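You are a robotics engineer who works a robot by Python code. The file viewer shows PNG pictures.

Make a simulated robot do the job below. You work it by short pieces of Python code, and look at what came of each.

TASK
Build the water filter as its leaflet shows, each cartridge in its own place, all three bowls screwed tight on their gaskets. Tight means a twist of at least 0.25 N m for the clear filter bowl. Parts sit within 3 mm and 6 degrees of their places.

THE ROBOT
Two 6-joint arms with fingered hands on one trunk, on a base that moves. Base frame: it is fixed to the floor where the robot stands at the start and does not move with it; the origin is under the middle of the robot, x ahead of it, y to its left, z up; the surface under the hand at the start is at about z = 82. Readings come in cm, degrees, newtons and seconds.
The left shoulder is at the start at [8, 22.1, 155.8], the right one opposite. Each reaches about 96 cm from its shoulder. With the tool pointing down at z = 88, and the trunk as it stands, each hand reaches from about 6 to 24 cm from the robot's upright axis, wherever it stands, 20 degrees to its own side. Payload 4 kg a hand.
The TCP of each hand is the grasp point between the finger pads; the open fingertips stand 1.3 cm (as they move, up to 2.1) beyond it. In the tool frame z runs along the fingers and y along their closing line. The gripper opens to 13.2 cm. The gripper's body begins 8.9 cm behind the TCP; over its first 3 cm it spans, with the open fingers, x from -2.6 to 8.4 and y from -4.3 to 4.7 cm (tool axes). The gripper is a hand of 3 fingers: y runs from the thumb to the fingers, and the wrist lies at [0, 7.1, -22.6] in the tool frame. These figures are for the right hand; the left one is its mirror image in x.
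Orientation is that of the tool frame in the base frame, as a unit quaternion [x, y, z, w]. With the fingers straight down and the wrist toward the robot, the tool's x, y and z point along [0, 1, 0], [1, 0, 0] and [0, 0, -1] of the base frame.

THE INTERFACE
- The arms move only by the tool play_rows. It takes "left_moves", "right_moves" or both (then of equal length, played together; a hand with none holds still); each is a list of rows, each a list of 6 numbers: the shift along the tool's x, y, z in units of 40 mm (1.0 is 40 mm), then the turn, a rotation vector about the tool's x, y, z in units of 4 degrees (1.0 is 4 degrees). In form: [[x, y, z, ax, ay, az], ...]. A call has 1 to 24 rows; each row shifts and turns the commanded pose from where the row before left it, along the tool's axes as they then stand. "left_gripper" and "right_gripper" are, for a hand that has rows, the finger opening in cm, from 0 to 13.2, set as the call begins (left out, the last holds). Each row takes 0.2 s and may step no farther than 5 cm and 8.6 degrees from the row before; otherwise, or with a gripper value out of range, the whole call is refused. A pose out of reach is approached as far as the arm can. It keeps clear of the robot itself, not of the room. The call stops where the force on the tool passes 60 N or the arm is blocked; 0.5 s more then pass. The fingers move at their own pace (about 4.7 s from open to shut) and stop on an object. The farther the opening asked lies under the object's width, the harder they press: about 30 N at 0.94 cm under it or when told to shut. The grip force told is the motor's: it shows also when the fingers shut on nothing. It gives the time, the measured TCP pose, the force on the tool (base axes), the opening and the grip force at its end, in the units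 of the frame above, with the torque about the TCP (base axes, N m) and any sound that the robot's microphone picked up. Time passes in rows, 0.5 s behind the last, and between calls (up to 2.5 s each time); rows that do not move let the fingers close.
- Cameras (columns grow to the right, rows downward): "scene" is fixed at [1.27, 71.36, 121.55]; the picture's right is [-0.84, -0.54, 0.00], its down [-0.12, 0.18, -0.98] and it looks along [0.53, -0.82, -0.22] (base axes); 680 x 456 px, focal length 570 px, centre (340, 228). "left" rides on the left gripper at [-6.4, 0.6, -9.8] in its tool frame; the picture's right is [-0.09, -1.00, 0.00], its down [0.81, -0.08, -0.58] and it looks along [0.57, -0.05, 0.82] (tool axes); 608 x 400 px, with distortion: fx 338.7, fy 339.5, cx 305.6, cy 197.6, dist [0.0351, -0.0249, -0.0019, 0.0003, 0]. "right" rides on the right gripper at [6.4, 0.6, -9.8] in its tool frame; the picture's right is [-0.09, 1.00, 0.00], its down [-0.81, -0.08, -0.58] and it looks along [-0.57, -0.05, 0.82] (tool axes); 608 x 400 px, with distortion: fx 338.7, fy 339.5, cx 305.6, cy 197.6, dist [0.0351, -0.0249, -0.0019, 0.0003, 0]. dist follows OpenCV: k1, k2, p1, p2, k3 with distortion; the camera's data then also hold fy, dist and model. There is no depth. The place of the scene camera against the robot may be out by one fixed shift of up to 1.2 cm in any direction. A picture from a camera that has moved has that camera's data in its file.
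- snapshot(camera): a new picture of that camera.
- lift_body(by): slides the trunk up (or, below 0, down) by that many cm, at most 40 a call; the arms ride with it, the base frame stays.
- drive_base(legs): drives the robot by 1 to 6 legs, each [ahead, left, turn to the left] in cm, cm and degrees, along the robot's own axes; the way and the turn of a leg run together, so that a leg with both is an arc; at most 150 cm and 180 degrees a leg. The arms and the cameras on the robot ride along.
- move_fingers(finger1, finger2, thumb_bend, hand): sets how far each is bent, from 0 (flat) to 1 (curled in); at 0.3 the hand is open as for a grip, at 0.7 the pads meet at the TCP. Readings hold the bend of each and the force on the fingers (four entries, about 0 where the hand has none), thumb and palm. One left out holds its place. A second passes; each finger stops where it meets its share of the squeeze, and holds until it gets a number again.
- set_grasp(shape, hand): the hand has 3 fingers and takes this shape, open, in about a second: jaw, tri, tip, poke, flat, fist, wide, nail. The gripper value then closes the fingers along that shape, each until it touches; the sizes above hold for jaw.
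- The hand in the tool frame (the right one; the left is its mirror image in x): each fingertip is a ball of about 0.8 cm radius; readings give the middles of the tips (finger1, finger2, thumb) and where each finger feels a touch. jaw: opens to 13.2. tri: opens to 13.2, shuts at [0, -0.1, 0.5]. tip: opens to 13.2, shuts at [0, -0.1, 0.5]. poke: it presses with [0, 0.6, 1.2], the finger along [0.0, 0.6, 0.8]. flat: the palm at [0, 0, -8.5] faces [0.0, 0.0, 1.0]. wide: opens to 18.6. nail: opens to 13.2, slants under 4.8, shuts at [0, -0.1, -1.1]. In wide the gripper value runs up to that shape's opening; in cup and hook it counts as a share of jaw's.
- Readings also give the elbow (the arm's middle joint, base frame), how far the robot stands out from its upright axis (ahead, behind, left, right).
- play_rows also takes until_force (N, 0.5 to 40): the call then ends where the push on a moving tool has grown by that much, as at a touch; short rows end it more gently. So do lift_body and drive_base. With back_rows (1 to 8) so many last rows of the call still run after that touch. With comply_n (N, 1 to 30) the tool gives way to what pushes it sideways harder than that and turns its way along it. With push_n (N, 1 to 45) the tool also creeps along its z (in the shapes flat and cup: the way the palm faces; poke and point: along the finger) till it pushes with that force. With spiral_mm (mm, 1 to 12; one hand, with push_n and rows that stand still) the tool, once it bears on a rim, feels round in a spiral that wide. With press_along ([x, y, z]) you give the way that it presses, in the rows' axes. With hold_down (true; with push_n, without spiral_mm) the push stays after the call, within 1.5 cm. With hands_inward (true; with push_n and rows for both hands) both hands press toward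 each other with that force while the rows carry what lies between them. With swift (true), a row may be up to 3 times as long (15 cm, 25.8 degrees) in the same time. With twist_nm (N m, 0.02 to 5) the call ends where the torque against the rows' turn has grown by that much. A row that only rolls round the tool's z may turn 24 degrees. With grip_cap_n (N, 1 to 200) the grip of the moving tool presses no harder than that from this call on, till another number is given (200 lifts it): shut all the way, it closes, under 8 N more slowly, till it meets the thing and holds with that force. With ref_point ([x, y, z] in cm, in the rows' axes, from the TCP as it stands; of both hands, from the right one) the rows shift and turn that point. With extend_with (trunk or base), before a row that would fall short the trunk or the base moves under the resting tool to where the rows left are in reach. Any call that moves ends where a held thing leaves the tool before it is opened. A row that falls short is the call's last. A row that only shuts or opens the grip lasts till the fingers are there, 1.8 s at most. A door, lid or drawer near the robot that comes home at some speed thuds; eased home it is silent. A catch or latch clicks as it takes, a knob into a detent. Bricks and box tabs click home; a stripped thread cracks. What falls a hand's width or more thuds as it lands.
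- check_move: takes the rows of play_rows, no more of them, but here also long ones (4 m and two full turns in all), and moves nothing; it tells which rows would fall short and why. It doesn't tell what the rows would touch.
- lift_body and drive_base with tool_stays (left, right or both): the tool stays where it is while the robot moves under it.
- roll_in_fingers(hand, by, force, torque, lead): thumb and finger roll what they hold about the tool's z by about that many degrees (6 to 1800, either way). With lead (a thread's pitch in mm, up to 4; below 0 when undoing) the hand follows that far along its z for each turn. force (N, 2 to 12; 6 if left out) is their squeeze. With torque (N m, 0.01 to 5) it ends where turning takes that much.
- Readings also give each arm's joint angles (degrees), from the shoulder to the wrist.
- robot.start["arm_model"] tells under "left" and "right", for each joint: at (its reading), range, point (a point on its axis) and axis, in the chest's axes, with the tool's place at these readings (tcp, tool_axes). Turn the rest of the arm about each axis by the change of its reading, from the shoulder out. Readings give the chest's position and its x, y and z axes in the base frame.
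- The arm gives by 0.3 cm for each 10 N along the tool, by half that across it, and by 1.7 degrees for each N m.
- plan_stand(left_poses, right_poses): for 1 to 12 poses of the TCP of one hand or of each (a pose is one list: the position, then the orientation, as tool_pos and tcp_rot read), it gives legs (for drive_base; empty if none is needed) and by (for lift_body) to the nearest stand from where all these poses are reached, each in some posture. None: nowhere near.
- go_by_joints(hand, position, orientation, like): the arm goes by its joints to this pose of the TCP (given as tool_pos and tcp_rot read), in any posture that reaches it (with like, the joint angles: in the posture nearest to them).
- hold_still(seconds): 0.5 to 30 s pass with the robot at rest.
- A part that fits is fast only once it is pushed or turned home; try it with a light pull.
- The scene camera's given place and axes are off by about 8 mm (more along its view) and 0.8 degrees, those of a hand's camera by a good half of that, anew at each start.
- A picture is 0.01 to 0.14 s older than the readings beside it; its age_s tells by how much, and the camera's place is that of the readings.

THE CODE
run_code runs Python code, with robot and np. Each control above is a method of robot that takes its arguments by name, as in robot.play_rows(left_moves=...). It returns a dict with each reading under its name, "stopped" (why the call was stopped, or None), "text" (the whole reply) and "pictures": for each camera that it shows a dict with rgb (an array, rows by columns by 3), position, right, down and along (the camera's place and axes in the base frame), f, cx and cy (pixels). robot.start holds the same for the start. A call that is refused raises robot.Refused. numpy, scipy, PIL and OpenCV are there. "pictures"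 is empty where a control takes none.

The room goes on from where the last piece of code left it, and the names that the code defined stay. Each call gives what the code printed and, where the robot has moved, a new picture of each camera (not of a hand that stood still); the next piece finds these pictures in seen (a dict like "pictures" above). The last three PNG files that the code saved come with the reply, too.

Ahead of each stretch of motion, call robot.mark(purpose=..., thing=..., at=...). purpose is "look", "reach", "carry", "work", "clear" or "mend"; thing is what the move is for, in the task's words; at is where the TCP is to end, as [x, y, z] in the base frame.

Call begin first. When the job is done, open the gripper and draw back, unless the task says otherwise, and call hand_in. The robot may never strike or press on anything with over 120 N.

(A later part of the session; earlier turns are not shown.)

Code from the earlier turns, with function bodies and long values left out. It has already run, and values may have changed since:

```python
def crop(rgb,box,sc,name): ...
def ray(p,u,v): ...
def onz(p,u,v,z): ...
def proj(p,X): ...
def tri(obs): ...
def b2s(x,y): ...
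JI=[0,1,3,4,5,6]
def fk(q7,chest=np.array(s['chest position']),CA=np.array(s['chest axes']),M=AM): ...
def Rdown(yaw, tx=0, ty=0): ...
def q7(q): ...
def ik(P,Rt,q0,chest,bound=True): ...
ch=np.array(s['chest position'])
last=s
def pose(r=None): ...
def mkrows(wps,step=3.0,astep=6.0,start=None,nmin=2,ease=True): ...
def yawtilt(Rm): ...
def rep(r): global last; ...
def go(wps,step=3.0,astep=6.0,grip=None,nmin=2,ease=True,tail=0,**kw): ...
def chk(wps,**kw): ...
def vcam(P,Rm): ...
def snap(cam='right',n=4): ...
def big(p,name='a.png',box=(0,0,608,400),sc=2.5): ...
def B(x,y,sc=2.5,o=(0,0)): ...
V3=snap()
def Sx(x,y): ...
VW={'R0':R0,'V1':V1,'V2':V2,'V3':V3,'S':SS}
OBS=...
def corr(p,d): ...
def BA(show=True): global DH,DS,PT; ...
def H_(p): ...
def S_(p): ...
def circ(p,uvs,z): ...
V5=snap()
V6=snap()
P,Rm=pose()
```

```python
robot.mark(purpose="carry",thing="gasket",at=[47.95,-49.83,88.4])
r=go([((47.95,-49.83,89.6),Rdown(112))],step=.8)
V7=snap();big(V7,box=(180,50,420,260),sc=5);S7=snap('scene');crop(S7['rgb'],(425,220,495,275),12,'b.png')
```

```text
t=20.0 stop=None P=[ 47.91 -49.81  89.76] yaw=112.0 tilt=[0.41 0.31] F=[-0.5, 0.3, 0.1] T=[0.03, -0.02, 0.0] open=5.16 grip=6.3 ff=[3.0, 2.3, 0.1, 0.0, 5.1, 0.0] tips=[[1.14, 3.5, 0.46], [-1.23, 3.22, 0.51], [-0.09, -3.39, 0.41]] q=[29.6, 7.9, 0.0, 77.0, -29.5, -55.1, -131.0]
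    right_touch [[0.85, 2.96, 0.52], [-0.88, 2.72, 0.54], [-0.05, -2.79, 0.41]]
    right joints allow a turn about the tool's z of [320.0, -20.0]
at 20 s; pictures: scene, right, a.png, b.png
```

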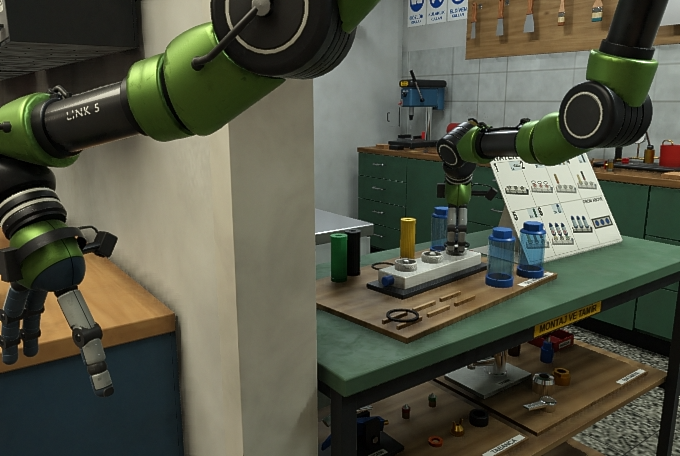

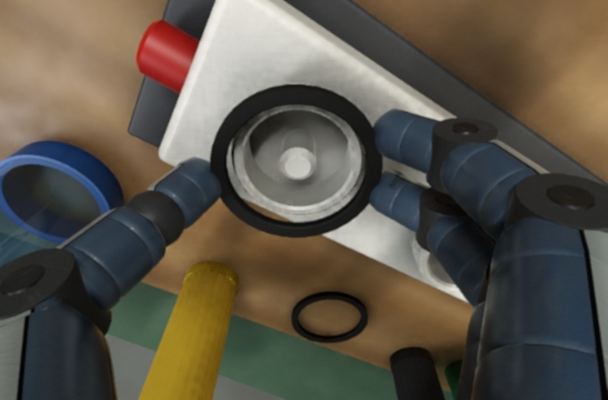

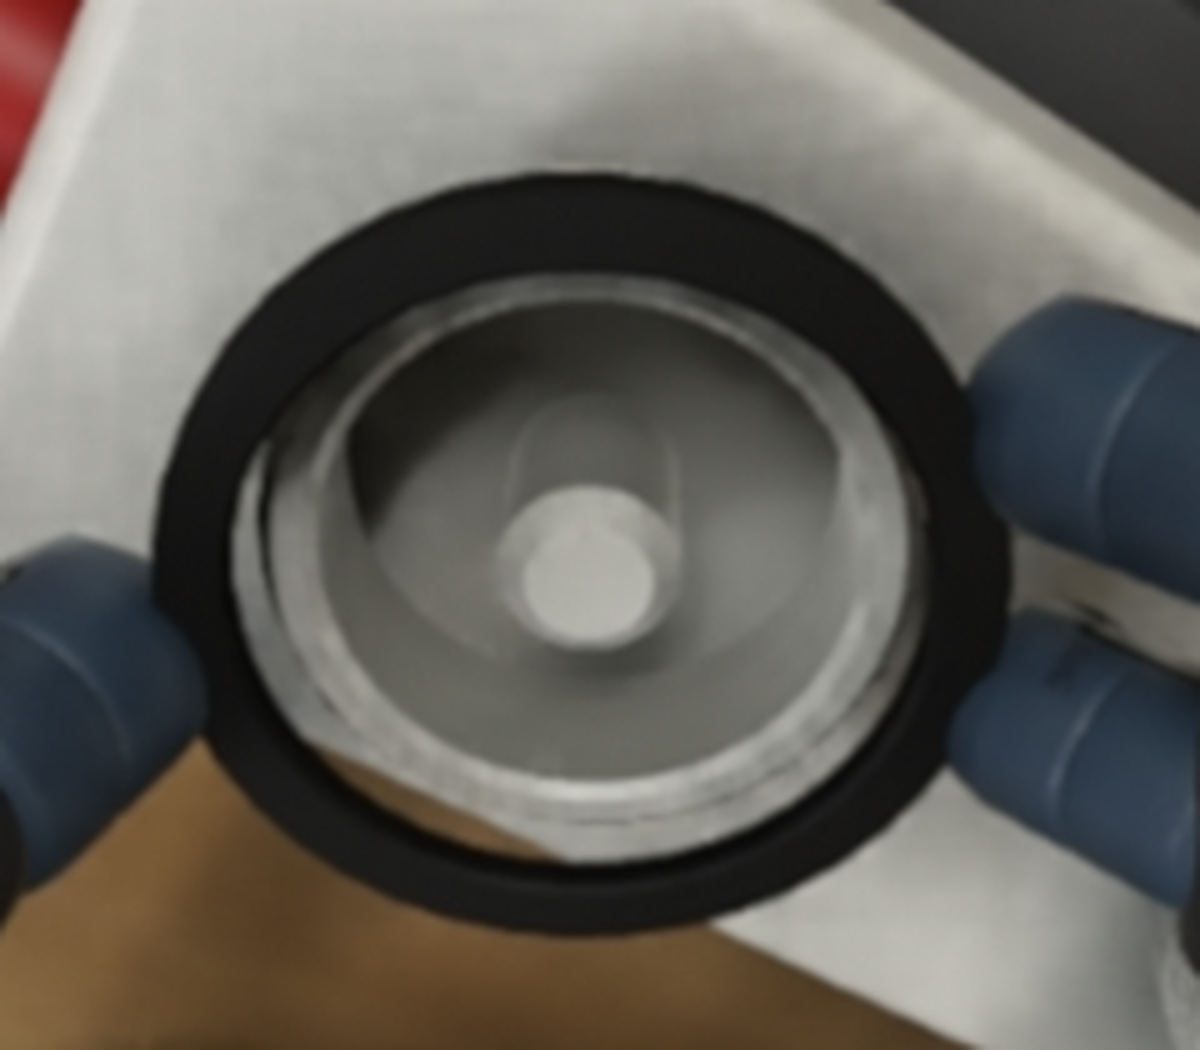

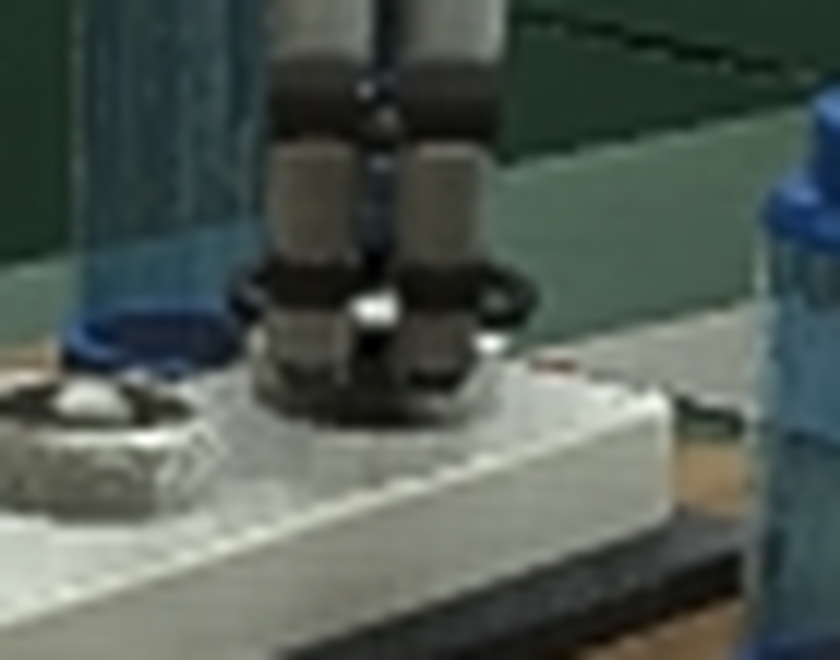

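```python
def rows(rs,**kw):
    if 'grip' in kw: kw['right_gripper']=kw.pop('grip')
    return rep(robot.play_rows(right_moves=[[float(v)/4 for v in (list(r)+[0,0,0])[:6]] for r in rs],**kw))
r=rows([[-.08,.05,.2]]+[[0,0,.22]]*6,until_force=2.0)
V8=snap();big(V8,box=(180,50,420,260),sc=5);S7=snap('scene');crop(S7['rgb'],(425,220,495,275),12,'b.png')
```

```text
t=21.9 stop=stopped in row 7 (right hand): the force on the tool changed by as much as was asked; the commanded pose now lies on the row's line, as far along as the tool got P=[ 47.96 -49.85  88.63] yaw=112.0 tilt=[0.27 0.4 ] F=[0.3, 0.4, 0.1] T=[0.02, 0.0, 0.0] open=5.16 grip=6.3 ff=[3.2, 2.6, 0.0, 0.0, 5.0, 0.1] tips=[[1.23, 3.38, 0.52], [-1.23, 3.22, 0.51], [-0.09, -3.39, 0.41]] q=[29.6, 8.3, 0.0, 74.8, -30.1, -53.6, -130.0]
    right_touch [[0.9, 2.91, 0.57], [-1.0, 2.79, 0.61], [0.01, -2.63, 0.4]]
    right joints allow a turn about the tool's z of [320.0, -20.0]
    stopped in row 7 (right hand) the force on the tool changed by as much as was asked; the commanded pose now lies on the row's line, as far along as the tool got
at 22 s; pictures: scene, right, a.png, b.png
```

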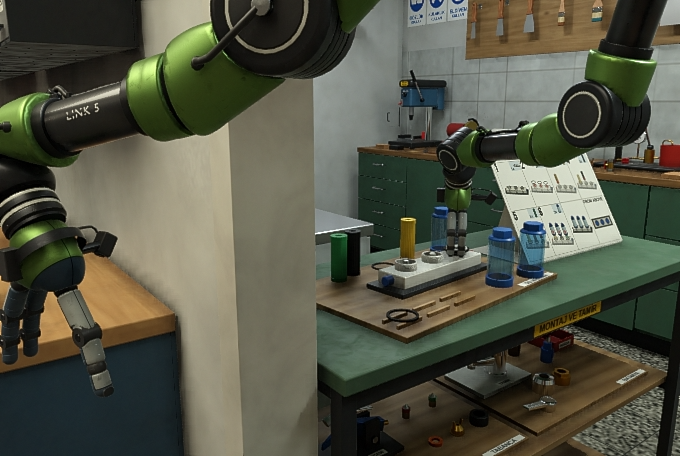

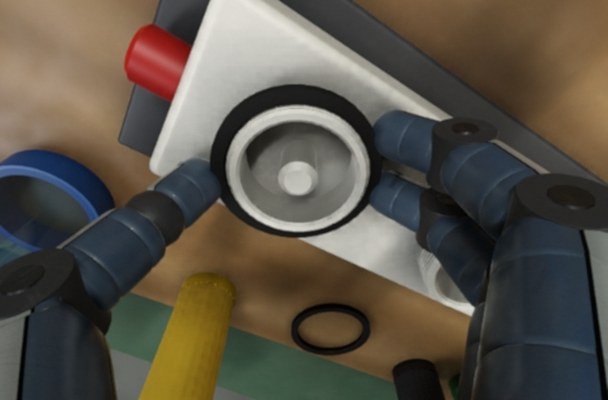

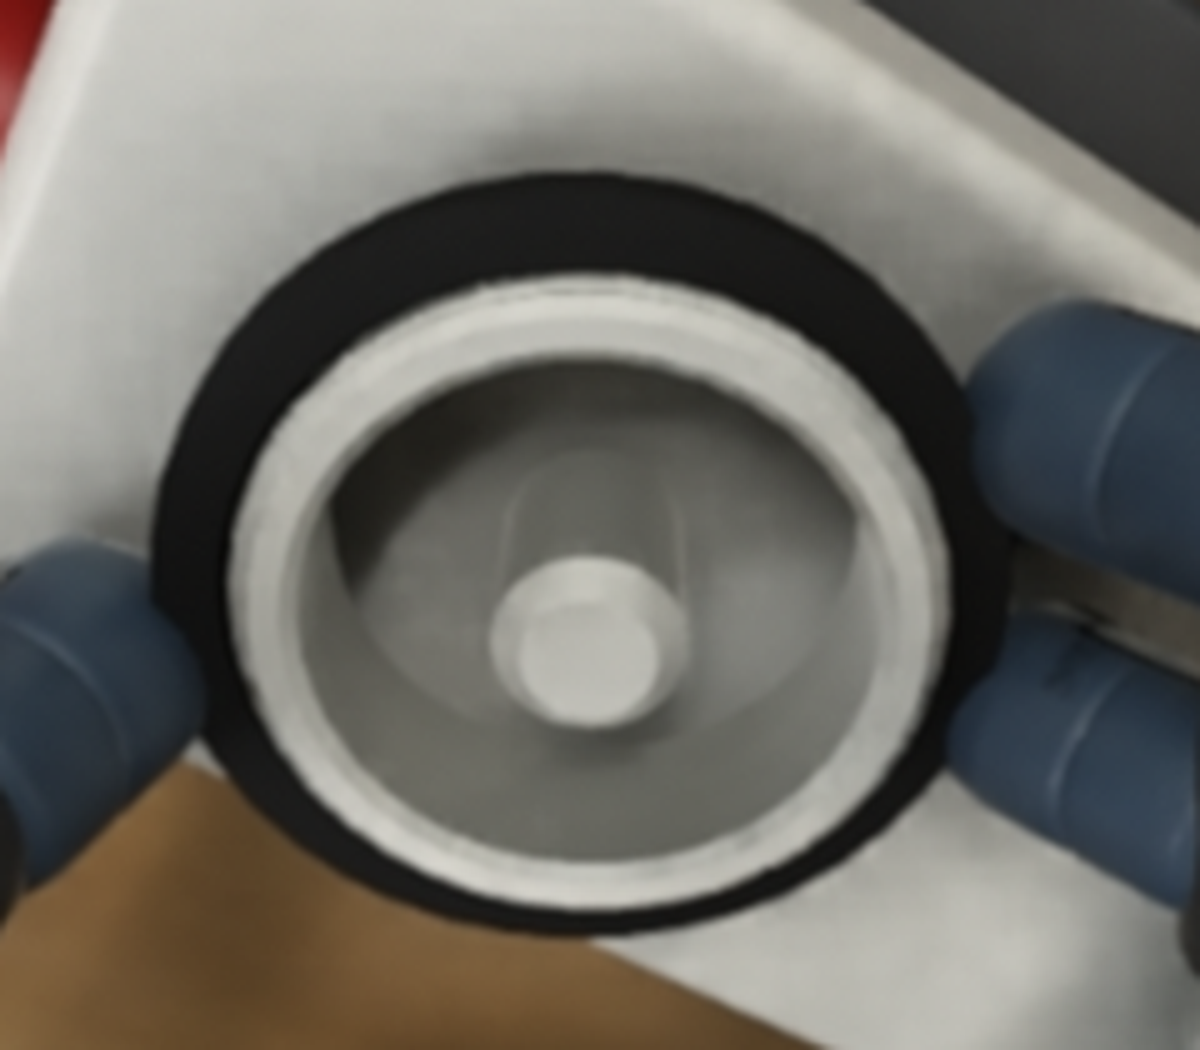

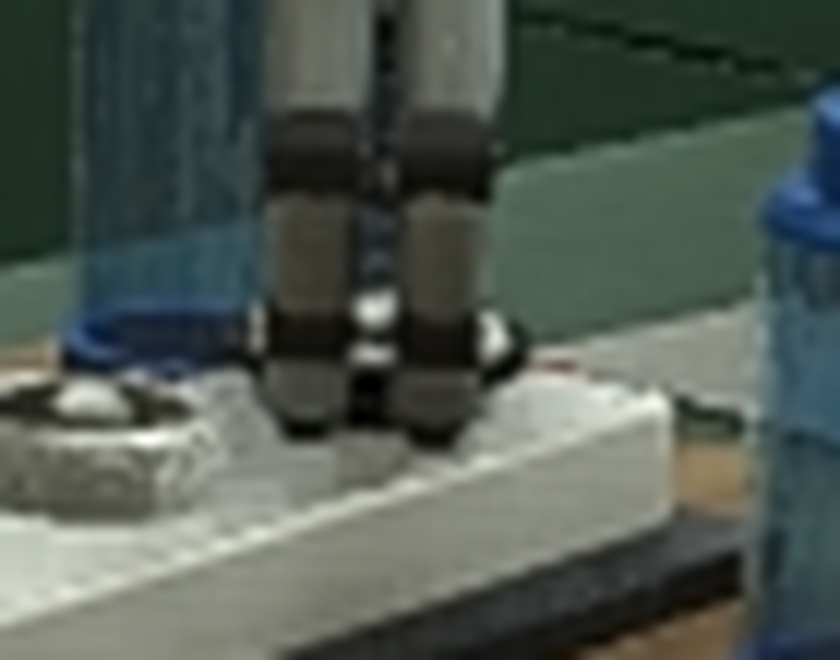

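```python
robot.mark(purpose="clear",thing="gasket",at=[47.96,-49.85,88.7])
r=rows([[0,0,-.03]]*3,grip=7.2)
V9=snap();big(V9,box=(180,50,420,260),sc=4)
g1=circ(H_(V5),[B(*u) for u in[(746,780),(1053,773),(908,674),(890,878)]],84.0);print(g1,circ(H_(V3),[B(*u) for u in[(738,603),(973,595),(858,506),(850,690)]],84.0))
robot.mark(purpose="reach",thing="gasket",at=[44.3,-15.4,87])
r=go([((47.9,-49.3,92),Rdown(112)),((45.5,-28,93),Rdown(135)),((44.3,-15.4,87),Rdown(149))],step=3)
V10=snap();big(V10,'b.png');S7=snap('scene');crop(S7['rgb'],(425,220,495,275),12,'c.png')
```

```text
t=23.8 stop=None P=[ 47.85 -49.7   88.77] yaw=112.0 tilt=[0.41 0.31] F=[0.0, 0.0, 0.2] T=[-0.02, 0.0, 0.0] open=7.17 grip=0.1 ff=[0.0, 0.1, 0.1, 0.0, 0.0, 0.1] tips=[[1.16, 4.42, 0.63], [-1.17, 4.21, 0.48], [0.03, -4.47, 0.44]] q=[29.6, 8.1, 0.0, 75.2, -30.1, -53.8, -130.1]
    right joints allow a turn about the tool's z of [320.0, -20.0]
(array([ 44.19, -15.36]), np.float64(3.058), np.float64(0.098)) (array([ 44.33, -15.4 ]), np.float64(2.994), np.float64(0.075))
t=28.1 stop=None P=[ 44.51 -15.38  87.1 ] yaw=148.7 tilt=[ 0.01 -0.26] F=[-0.3, 0.8, -0.2] T=[-0.03, 0.0, 0.01] open=7.17 grip=0.0 ff=[0.0, 0.1, 0.0, 0.0, 0.0, 0.0] tips=[[1.16, 4.42, 0.63], [-1.18, 4.4, 0.52], [0.03, -4.47, 0.44]] q=[-18.7, -8.0, 0.0, 90.2, -35.0, -58.8, -117.6]
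    right joints allow a turn about the tool's z of [100.0, -30.0]
at 28 s; pictures: scene, right, a.png, b.png, c.png
```

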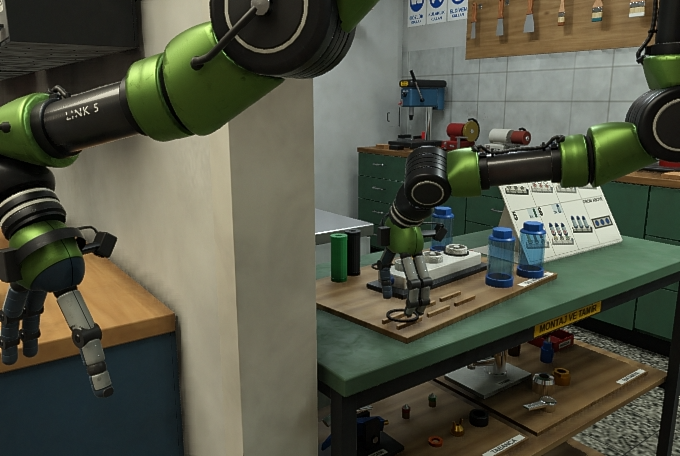

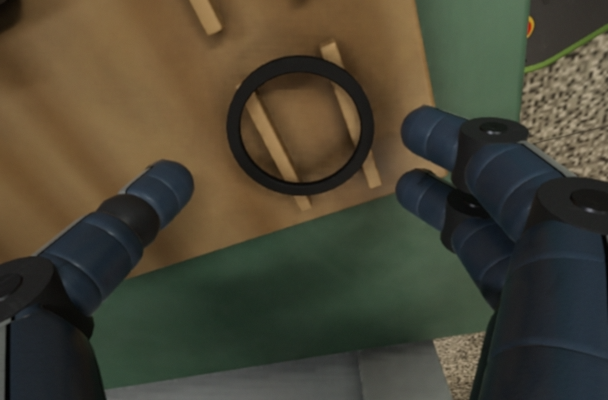

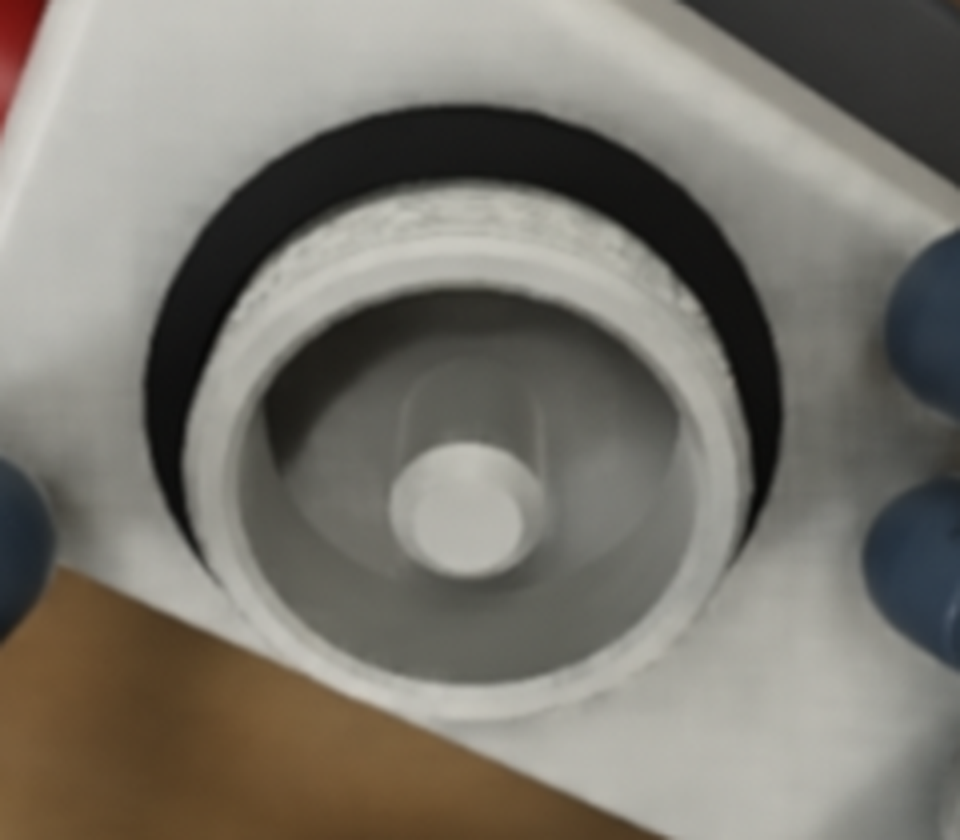

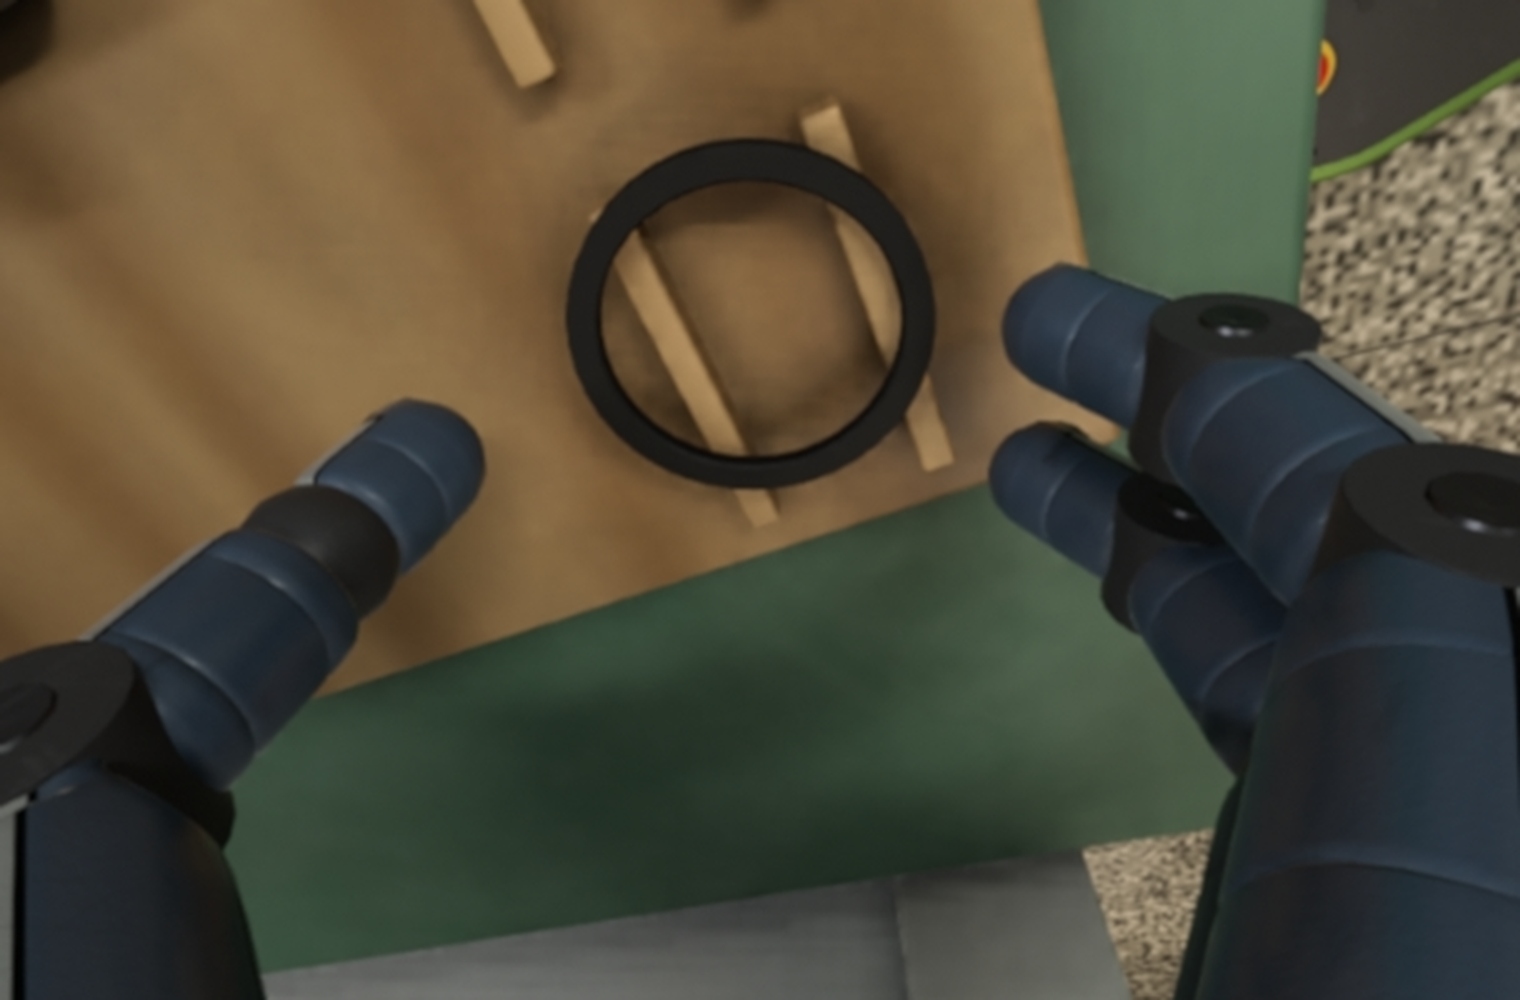

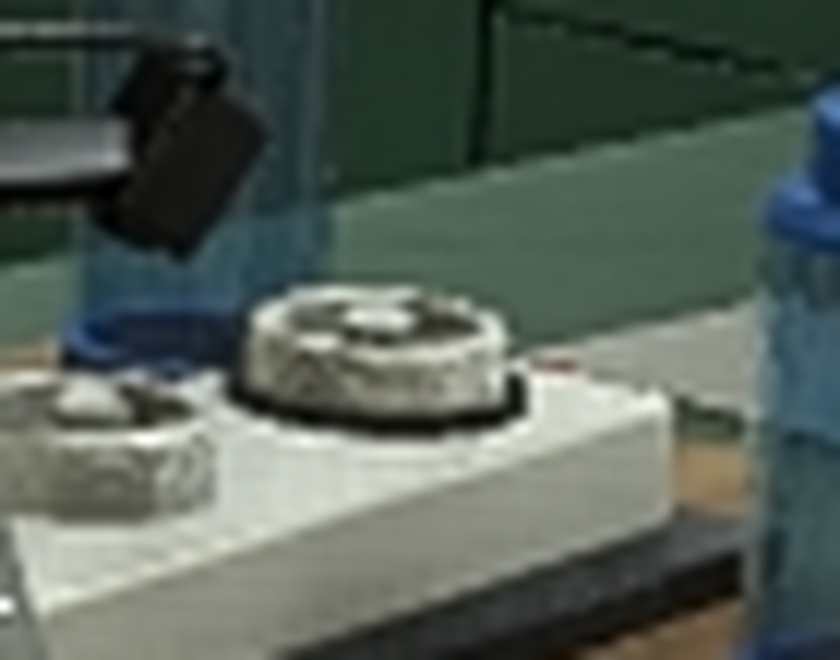

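```python
c=circ(H_(V10),[B(*u) for u in[(566,318),(936,316),(750,138),(755,488)]],84.05);print(c)
Rg=Rdown(149);T=np.r_[c[0],84.6]-Rg@[-.1,.14,0]
robot.mark(purpose="reach",thing="gasket",at=T.tolist())
r=go([(T+[0,0,1.2],Rg),(T,Rg)],step=.45,until_force=2.5)
r=rows([[0,0,-.06]]+[[0,0,0]]*5,grip=4.5,grip_cap_n=6)
V11=snap();big(V11,'b.png',sc=1.5)
if 4.9<r['right_opening']<5.6 and r['right_grip_force']>4:
    robot.mark(purpose="carry",thing="gasket",at=[52.15,-32.7,90.5])
    r=go([(T+[.2,-.3,4.5],Rg),((50,-27,92.5),Rdown(130)),((52.15,-32.7,90.5),Rdown(120))],step=2.5)
    V12=snap();big(V12);S7=snap('scene');crop(S7['rgb'],(372,235,442,290),12,'c.png')
```

```text
(array([ 44.29, -15.5 ]), np.float64(2.976), np.float64(0.013))
t=29.9 stop=None P=[ 44.48 -15.75  84.67] yaw=149.2 tilt=[ 0.11 -0.2 ] F=[-0.1, -1.1, 0.0] T=[0.01, 0.0, 0.0] open=7.17 grip=0.0 ff=[0.4, 0.0, 0.1, 0.0, 0.0, 0.0] tips=[[1.16, 4.42, 0.63], [-1.18, 4.4, 0.52], [0.03, -4.47, 0.44]] q=[-18.1, -7.4, 0.0, 85.4, -36.2, -54.8, -115.8]
    right_touch [[1.4, 4.62, 1.53], None, None]
    right joints allow a turn about the tool's z of [310.0, -30.0]
t=31.6 stop=None P=[ 44.24 -15.86  84.74] yaw=149.2 tilt=[-0.04 -0.16] F=[-2.5, 1.9, 0.2] T=[0.02, 0.01, 0.04] open=5.17 grip=5.8 ff=[3.1, 3.8, 0.1, 0.1, 3.8, 0.0] tips=[[1.22, 3.47, 0.51], [-1.17, 3.62, 0.49], [-0.08, -3.34, 0.34]] q=[-18.1, -7.5, 0.0, 85.6, -36.0, -54.9, -116.0]
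    left_mean force [0.05, 0.09, -0.22]
    right_mean force [-2.75, 1.38, 0.27]
    right_touch [[0.89, 2.88, 0.56], [-1.28, 3.07, 0.7], [0.02, -2.61, 0.42]]
    right joints allow a turn about the tool's z of [310.0, -30.0]
t=34.5 stop=None P=[ 52.2  -32.57  90.57] yaw=119.9 tilt=[0.22 0.06] F=[-0.4, -1.0, 0.4] T=[-0.03, 0.01, -0.01] open=5.12 grip=6.2 ff=[2.4, 2.7, 0.0, 0.0, 5.0, 0.0] tips=[[1.18, 3.44, 0.57], [-1.17, 3.48, 0.59], [-0.03, -3.41, 0.42]] q=[6.2, 4.4, 0.0, 82.6, -35.1, -65.3, -117.2]
    right_touch [[0.92, 2.91, 0.43], [-0.97, 2.85, 0.61], [-0.01, -2.75, 0.41]]
    right joints allow a turn about the tool's z of [100.0, -40.0]
at 35 s; pictures: scene, right, b.png, a.png, c.png
```

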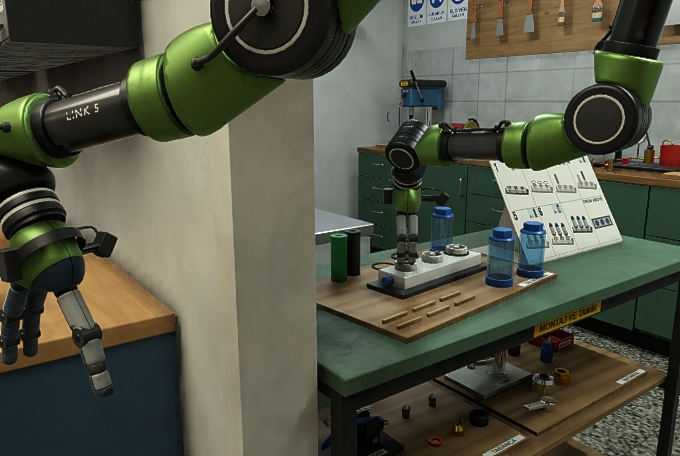

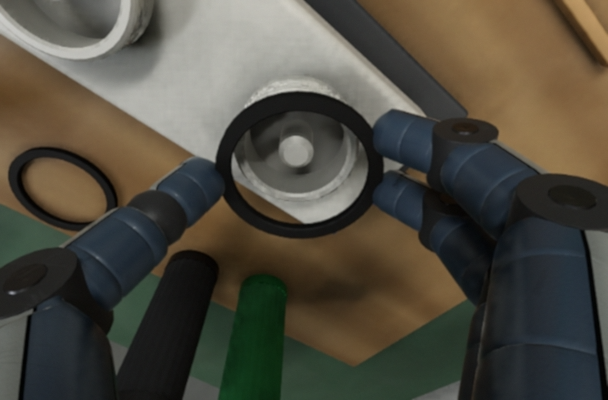

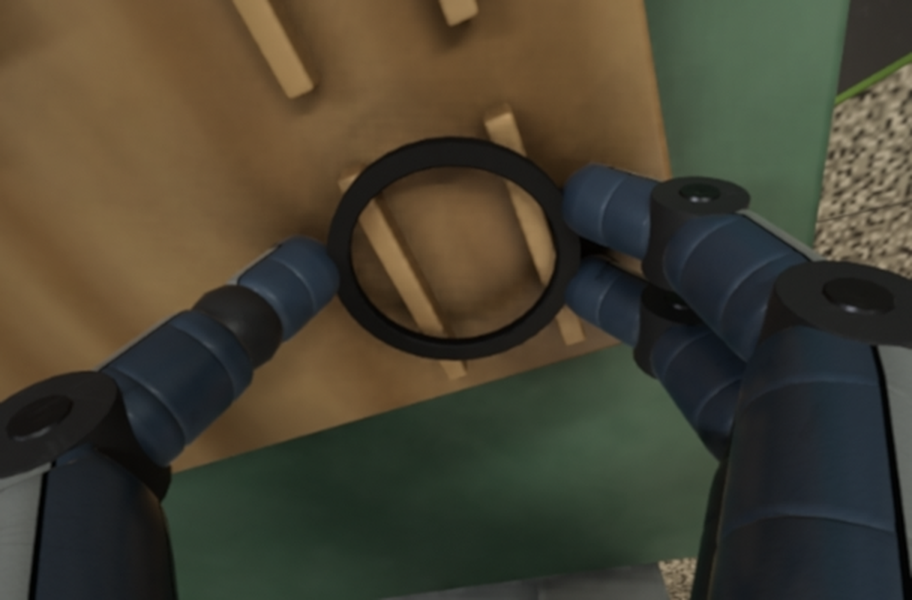

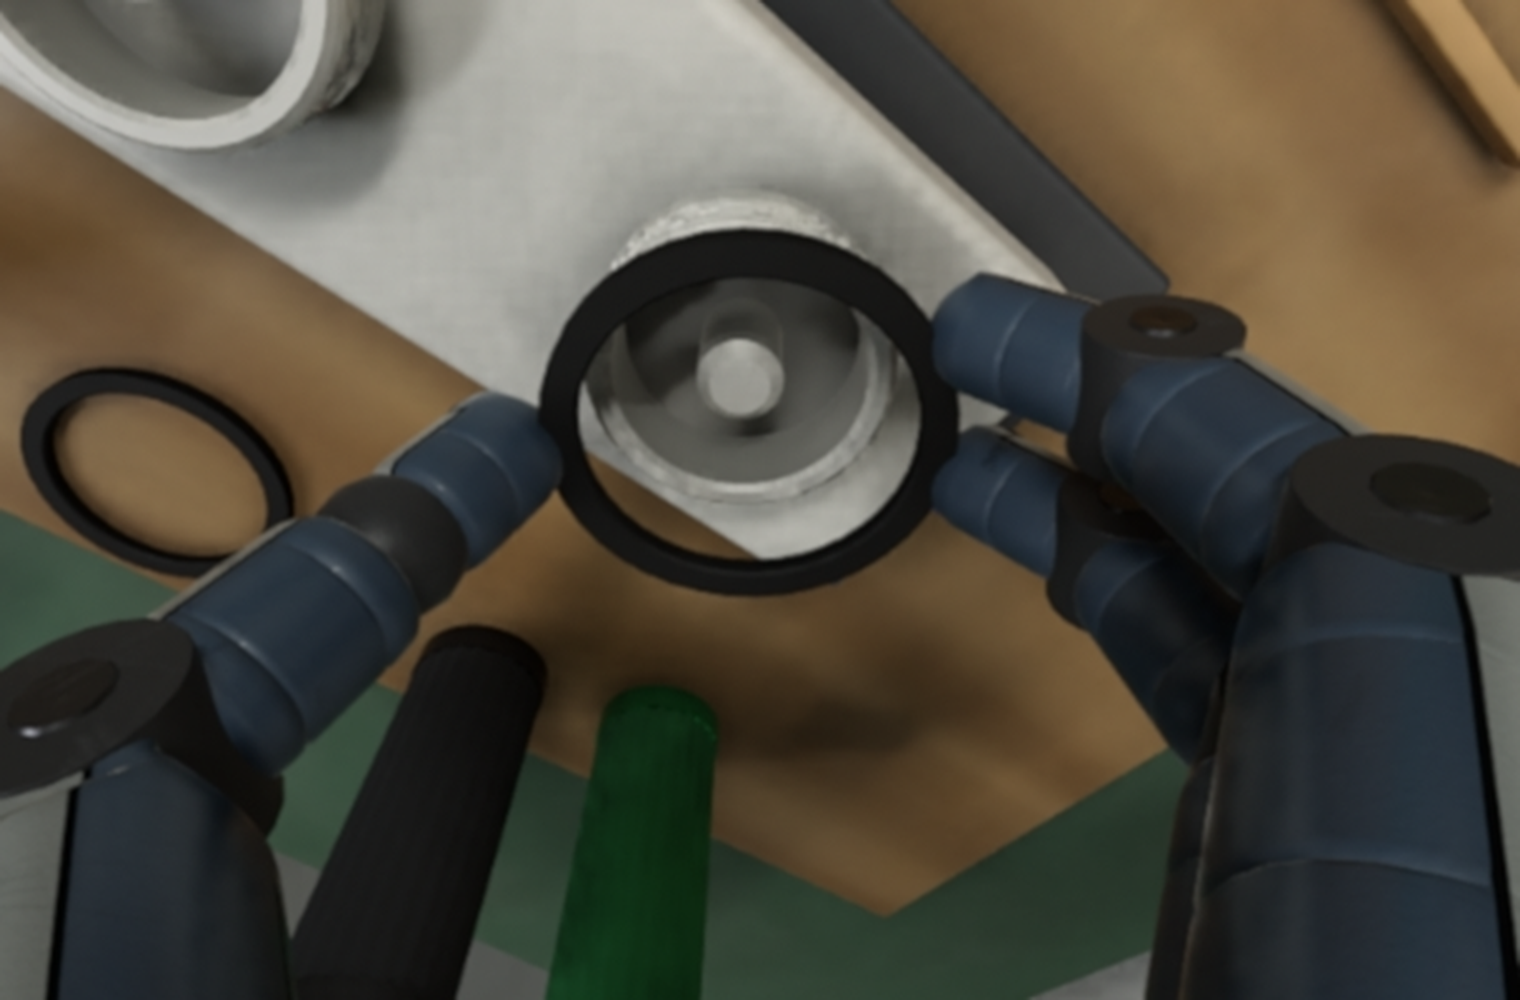

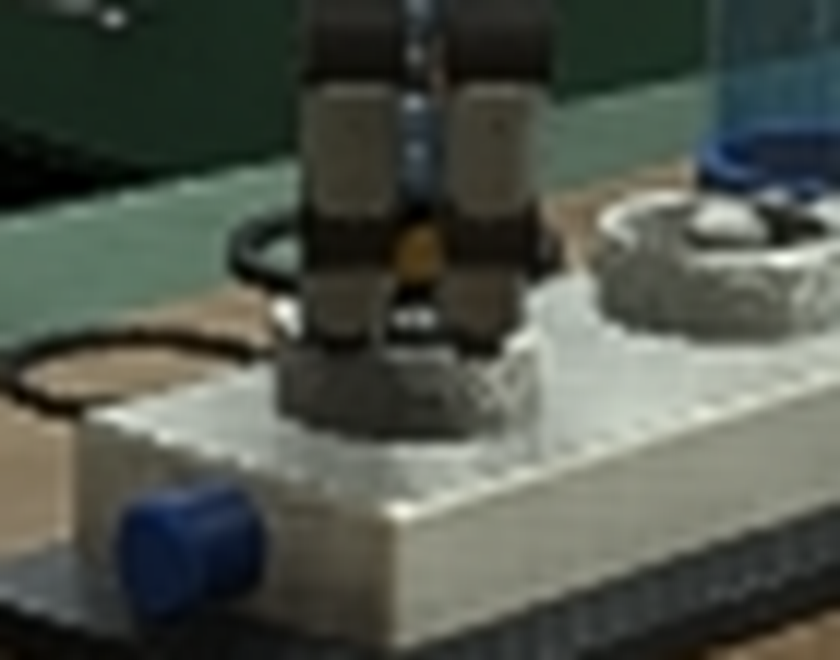

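```python
P,Rm=pose()
c=circ(H_(V12),[B(*u) for u in[(539,420),(959,418),(748,228),(752,596)]],P[2]-.7)
n=onz(H_(V12),*B(740,384),88.75);d=Rm.T@(np.r_[n[:2]-c[0],0]);print(c,n,d)
robot.mark(purpose="carry",thing="gasket",at=[52.1,-32.75,88.6])
r=rows([[.16,np.clip(d[1]+.03,-.25,.25),.5],[0,0,.35]]+[[0,0,.22]]*6,until_force=2.0)
V13=snap();big(V13,box=(180,50,420,260),sc=4);S7=snap('scene');crop(S7['rgb'],(372,235,442,290),12,'c.png')
```

```text
(array([ 52.31, -32.34]), np.float64(2.932), np.float64(0.009)) [ 52.13 -32.59  88.75] [ 0.29 -0.13  0.  ]
t=36.5 stop=stopped in row 7 (right hand): the force on the tool changed by as much as was asked; the commanded pose now lies on the row's line, as far along as the tool got P=[ 52.19 -32.86  89.1 ] yaw=119.9 tilt=[0.3 0.2] F=[0.1, 1.2, 1.6] T=[0.01, 0.02, 0.03] open=5.12 grip=6.6 ff=[3.2, 2.6, 0.0, 0.1, 5.4, 0.0] tips=[[1.18, 3.44, 0.57], [-1.17, 3.48, 0.59], [-0.03, -3.41, 0.42]] q=[6.4, 4.8, 0.0, 79.7, -35.8, -63.0, -115.9]
    right_touch [[0.87, 2.86, 0.49], [-0.89, 2.89, 0.66], [0.03, -2.73, 0.39]]
    right joints allow a turn about the tool's z of [300.0, -40.0]
    stopped in row 7 (right hand) the force on the tool changed by as much as was asked; the commanded pose now lies on the row's line, as far along as the tool got
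at 36 s; pictures: scene, right, a.png, c.png
```

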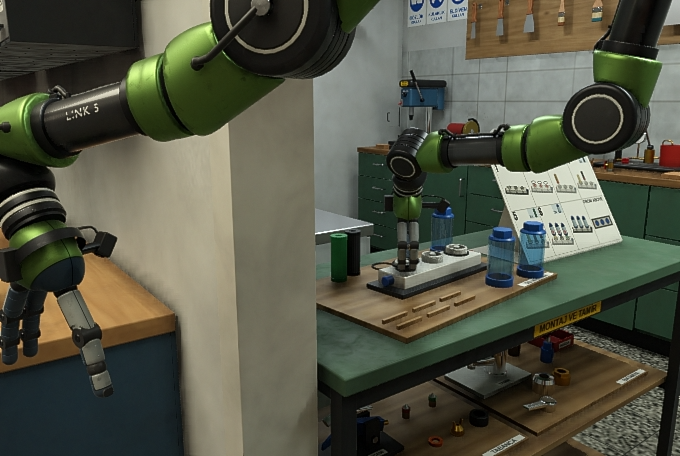

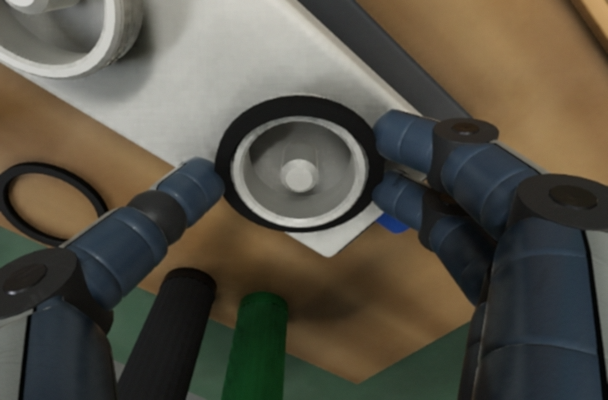

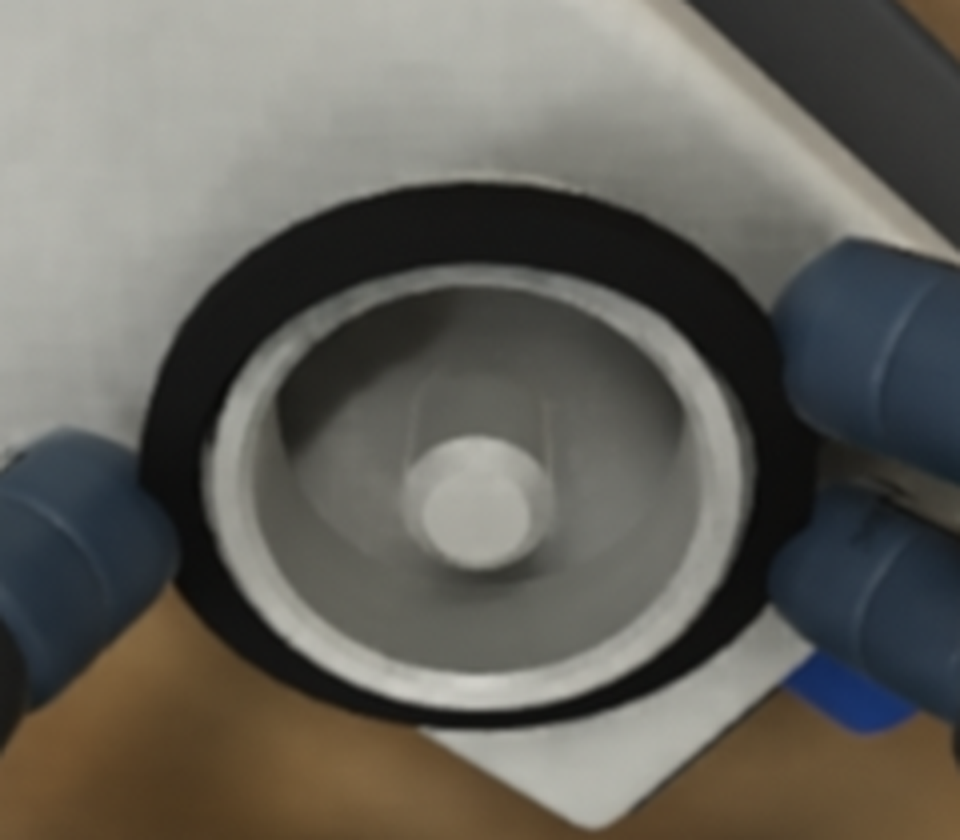

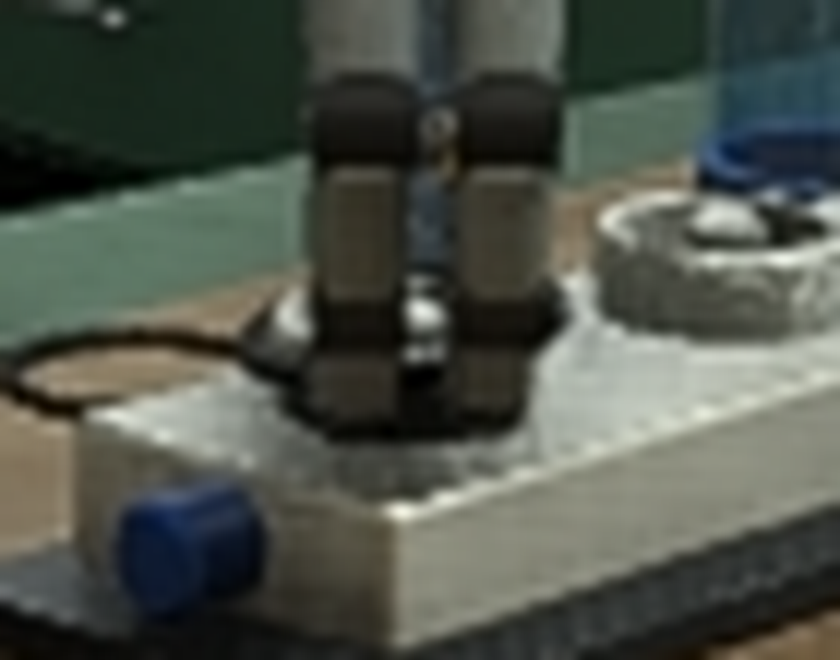

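```python
r=rows([[.1,0,0],[.08,0,0],[0,0,.15],[0,0,.15],[0,0,.15]],until_force=2.5)
V13=snap();big(V13,box=(180,50,420,260),sc=4);S7=snap('scene');crop(S7['rgb'],(372,235,442,290),12,'c.png')
```

```text
t=37.9 stop=None P=[ 51.99 -32.98  88.75] yaw=120.0 tilt=[0.33 0.09] F=[-0.2, -0.2, 0.4] T=[0.01, -0.03, 0.07] open=5.11 grip=6.0 ff=[2.0, 3.2, 0.0, 0.0, 5.1, 0.1] tips=[[1.23, 3.62, 0.51], [-1.17, 3.48, 0.59], [-0.03, -3.41, 0.42]] q=[6.6, 4.7, 0.0, 79.3, -35.9, -62.4, -115.6]
    right_touch [[0.9, 2.89, 0.51], [-0.91, 2.86, 0.58], [-0.02, -2.71, 0.37]]
    right joints allow a turn about the tool's z of [310.0, -40.0]
at 38 s; pictures: scene, right, a.png, c.png
```

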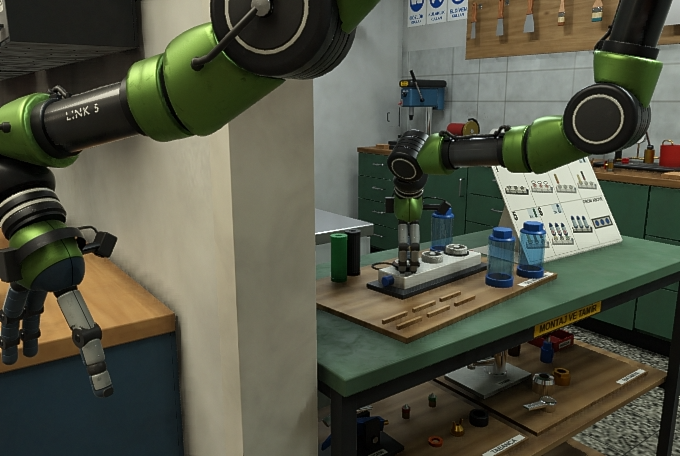

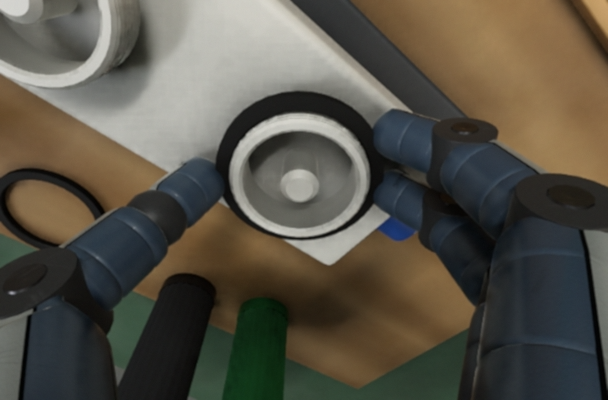

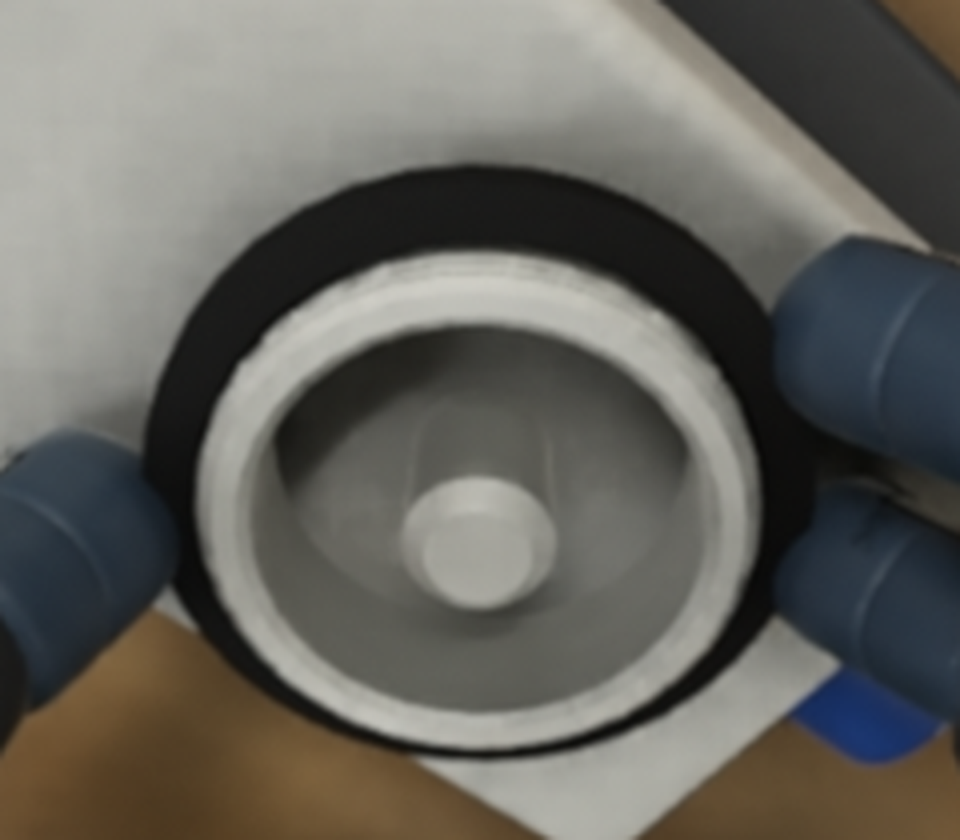

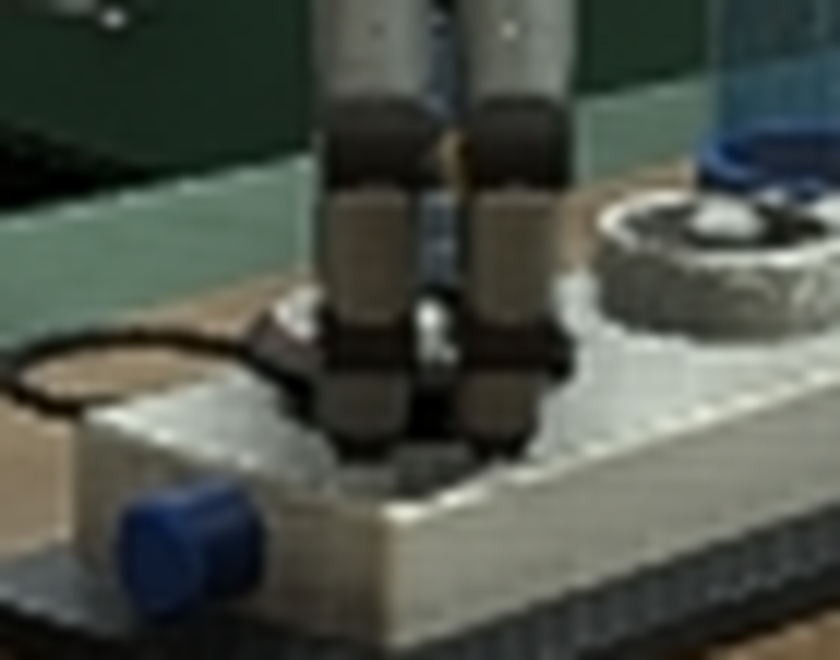

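```python
print(ik(np.array([63,-43,83.5]),Rdown(130),np.array(last['right_joint angles'])[JI],ch))
robot.mark(purpose="clear",thing="gasket",at=[54,-35,93])
r=rows([[0,0,-.02]]*2,grip=7.2)
r=go([((52.1,-33.1,91),Rdown(120)),((54,-35,93),Rdown(124))],step=2)
robot.mark(purpose="reach",thing="gasket",at=[63,-43,89])
r=rep(robot.set_grasp(shape='nail',hand='right'))
V14=snap();big(V14);S7=snap('scene');crop(S7['rgb'],(350,190,480,290),8,'c.png')
```

```text
(array([  17.12,   40.85,   12.12,  -50.93,  -26.6 , -105.9 ]), np.float64(0.38389355068712305))
t=39.2 stop=None P=[ 51.97 -33.    88.74] yaw=119.9 tilt=[0.3 0.2] F=[0.9, 0.3, 1.2] T=[-0.03, -0.01, -0.01] open=7.2 grip=0.0 ff=[0.1, 0.0, 0.1, 0.1, 0.0, 0.0] tips=[[1.19, 4.38, 0.56], [-1.21, 4.44, 0.66], [0.07, -4.45, 0.37]] q=[6.6, 4.7, 0.0, 79.3, -35.9, -62.4, -115.6]
    right joints allow a turn about the tool's z of [300.0, -40.0]
t=40.7 stop=None P=[ 54.01 -34.98  92.91] yaw=123.7 tilt=[-0.32  0.26] F=[0.6, -0.1, 0.3] T=[-0.04, -0.01, 0.0] open=7.21 grip=0.0 ff=[0.1, 0.0, 0.1, 0.1, 0.1, 0.0] tips=[[1.19, 4.38, 0.56], [-1.21, 4.44, 0.66], [0.07, -4.45, 0.37]] q=[9.5, 6.9, 0.0, 83.7, -31.1, -64.5, -126.3]
    right joints allow a turn about the tool's z of [100.0, -30.0]
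t=41.6 stop=None P=[ 54.02 -34.97  92.88] yaw=123.7 tilt=[-0.32  0.26] F=[-0.2, 0.9, 0.6] T=[0.03, 0.01, 0.04] open=13.2 grip=0.1 ff=[0.1, 0.0, 0.0, 0.1, 0.1, 0.0] tips=[[1.17, 7.28, 0.65], [-1.23, 7.32, 0.6], [0.05, -7.48, 0.53]] q=[9.5, 6.9, 0.0, 83.7, -31.1, -64.5, -126.3]
at 42 s; pictures: scene, right, a.png, c.png
```

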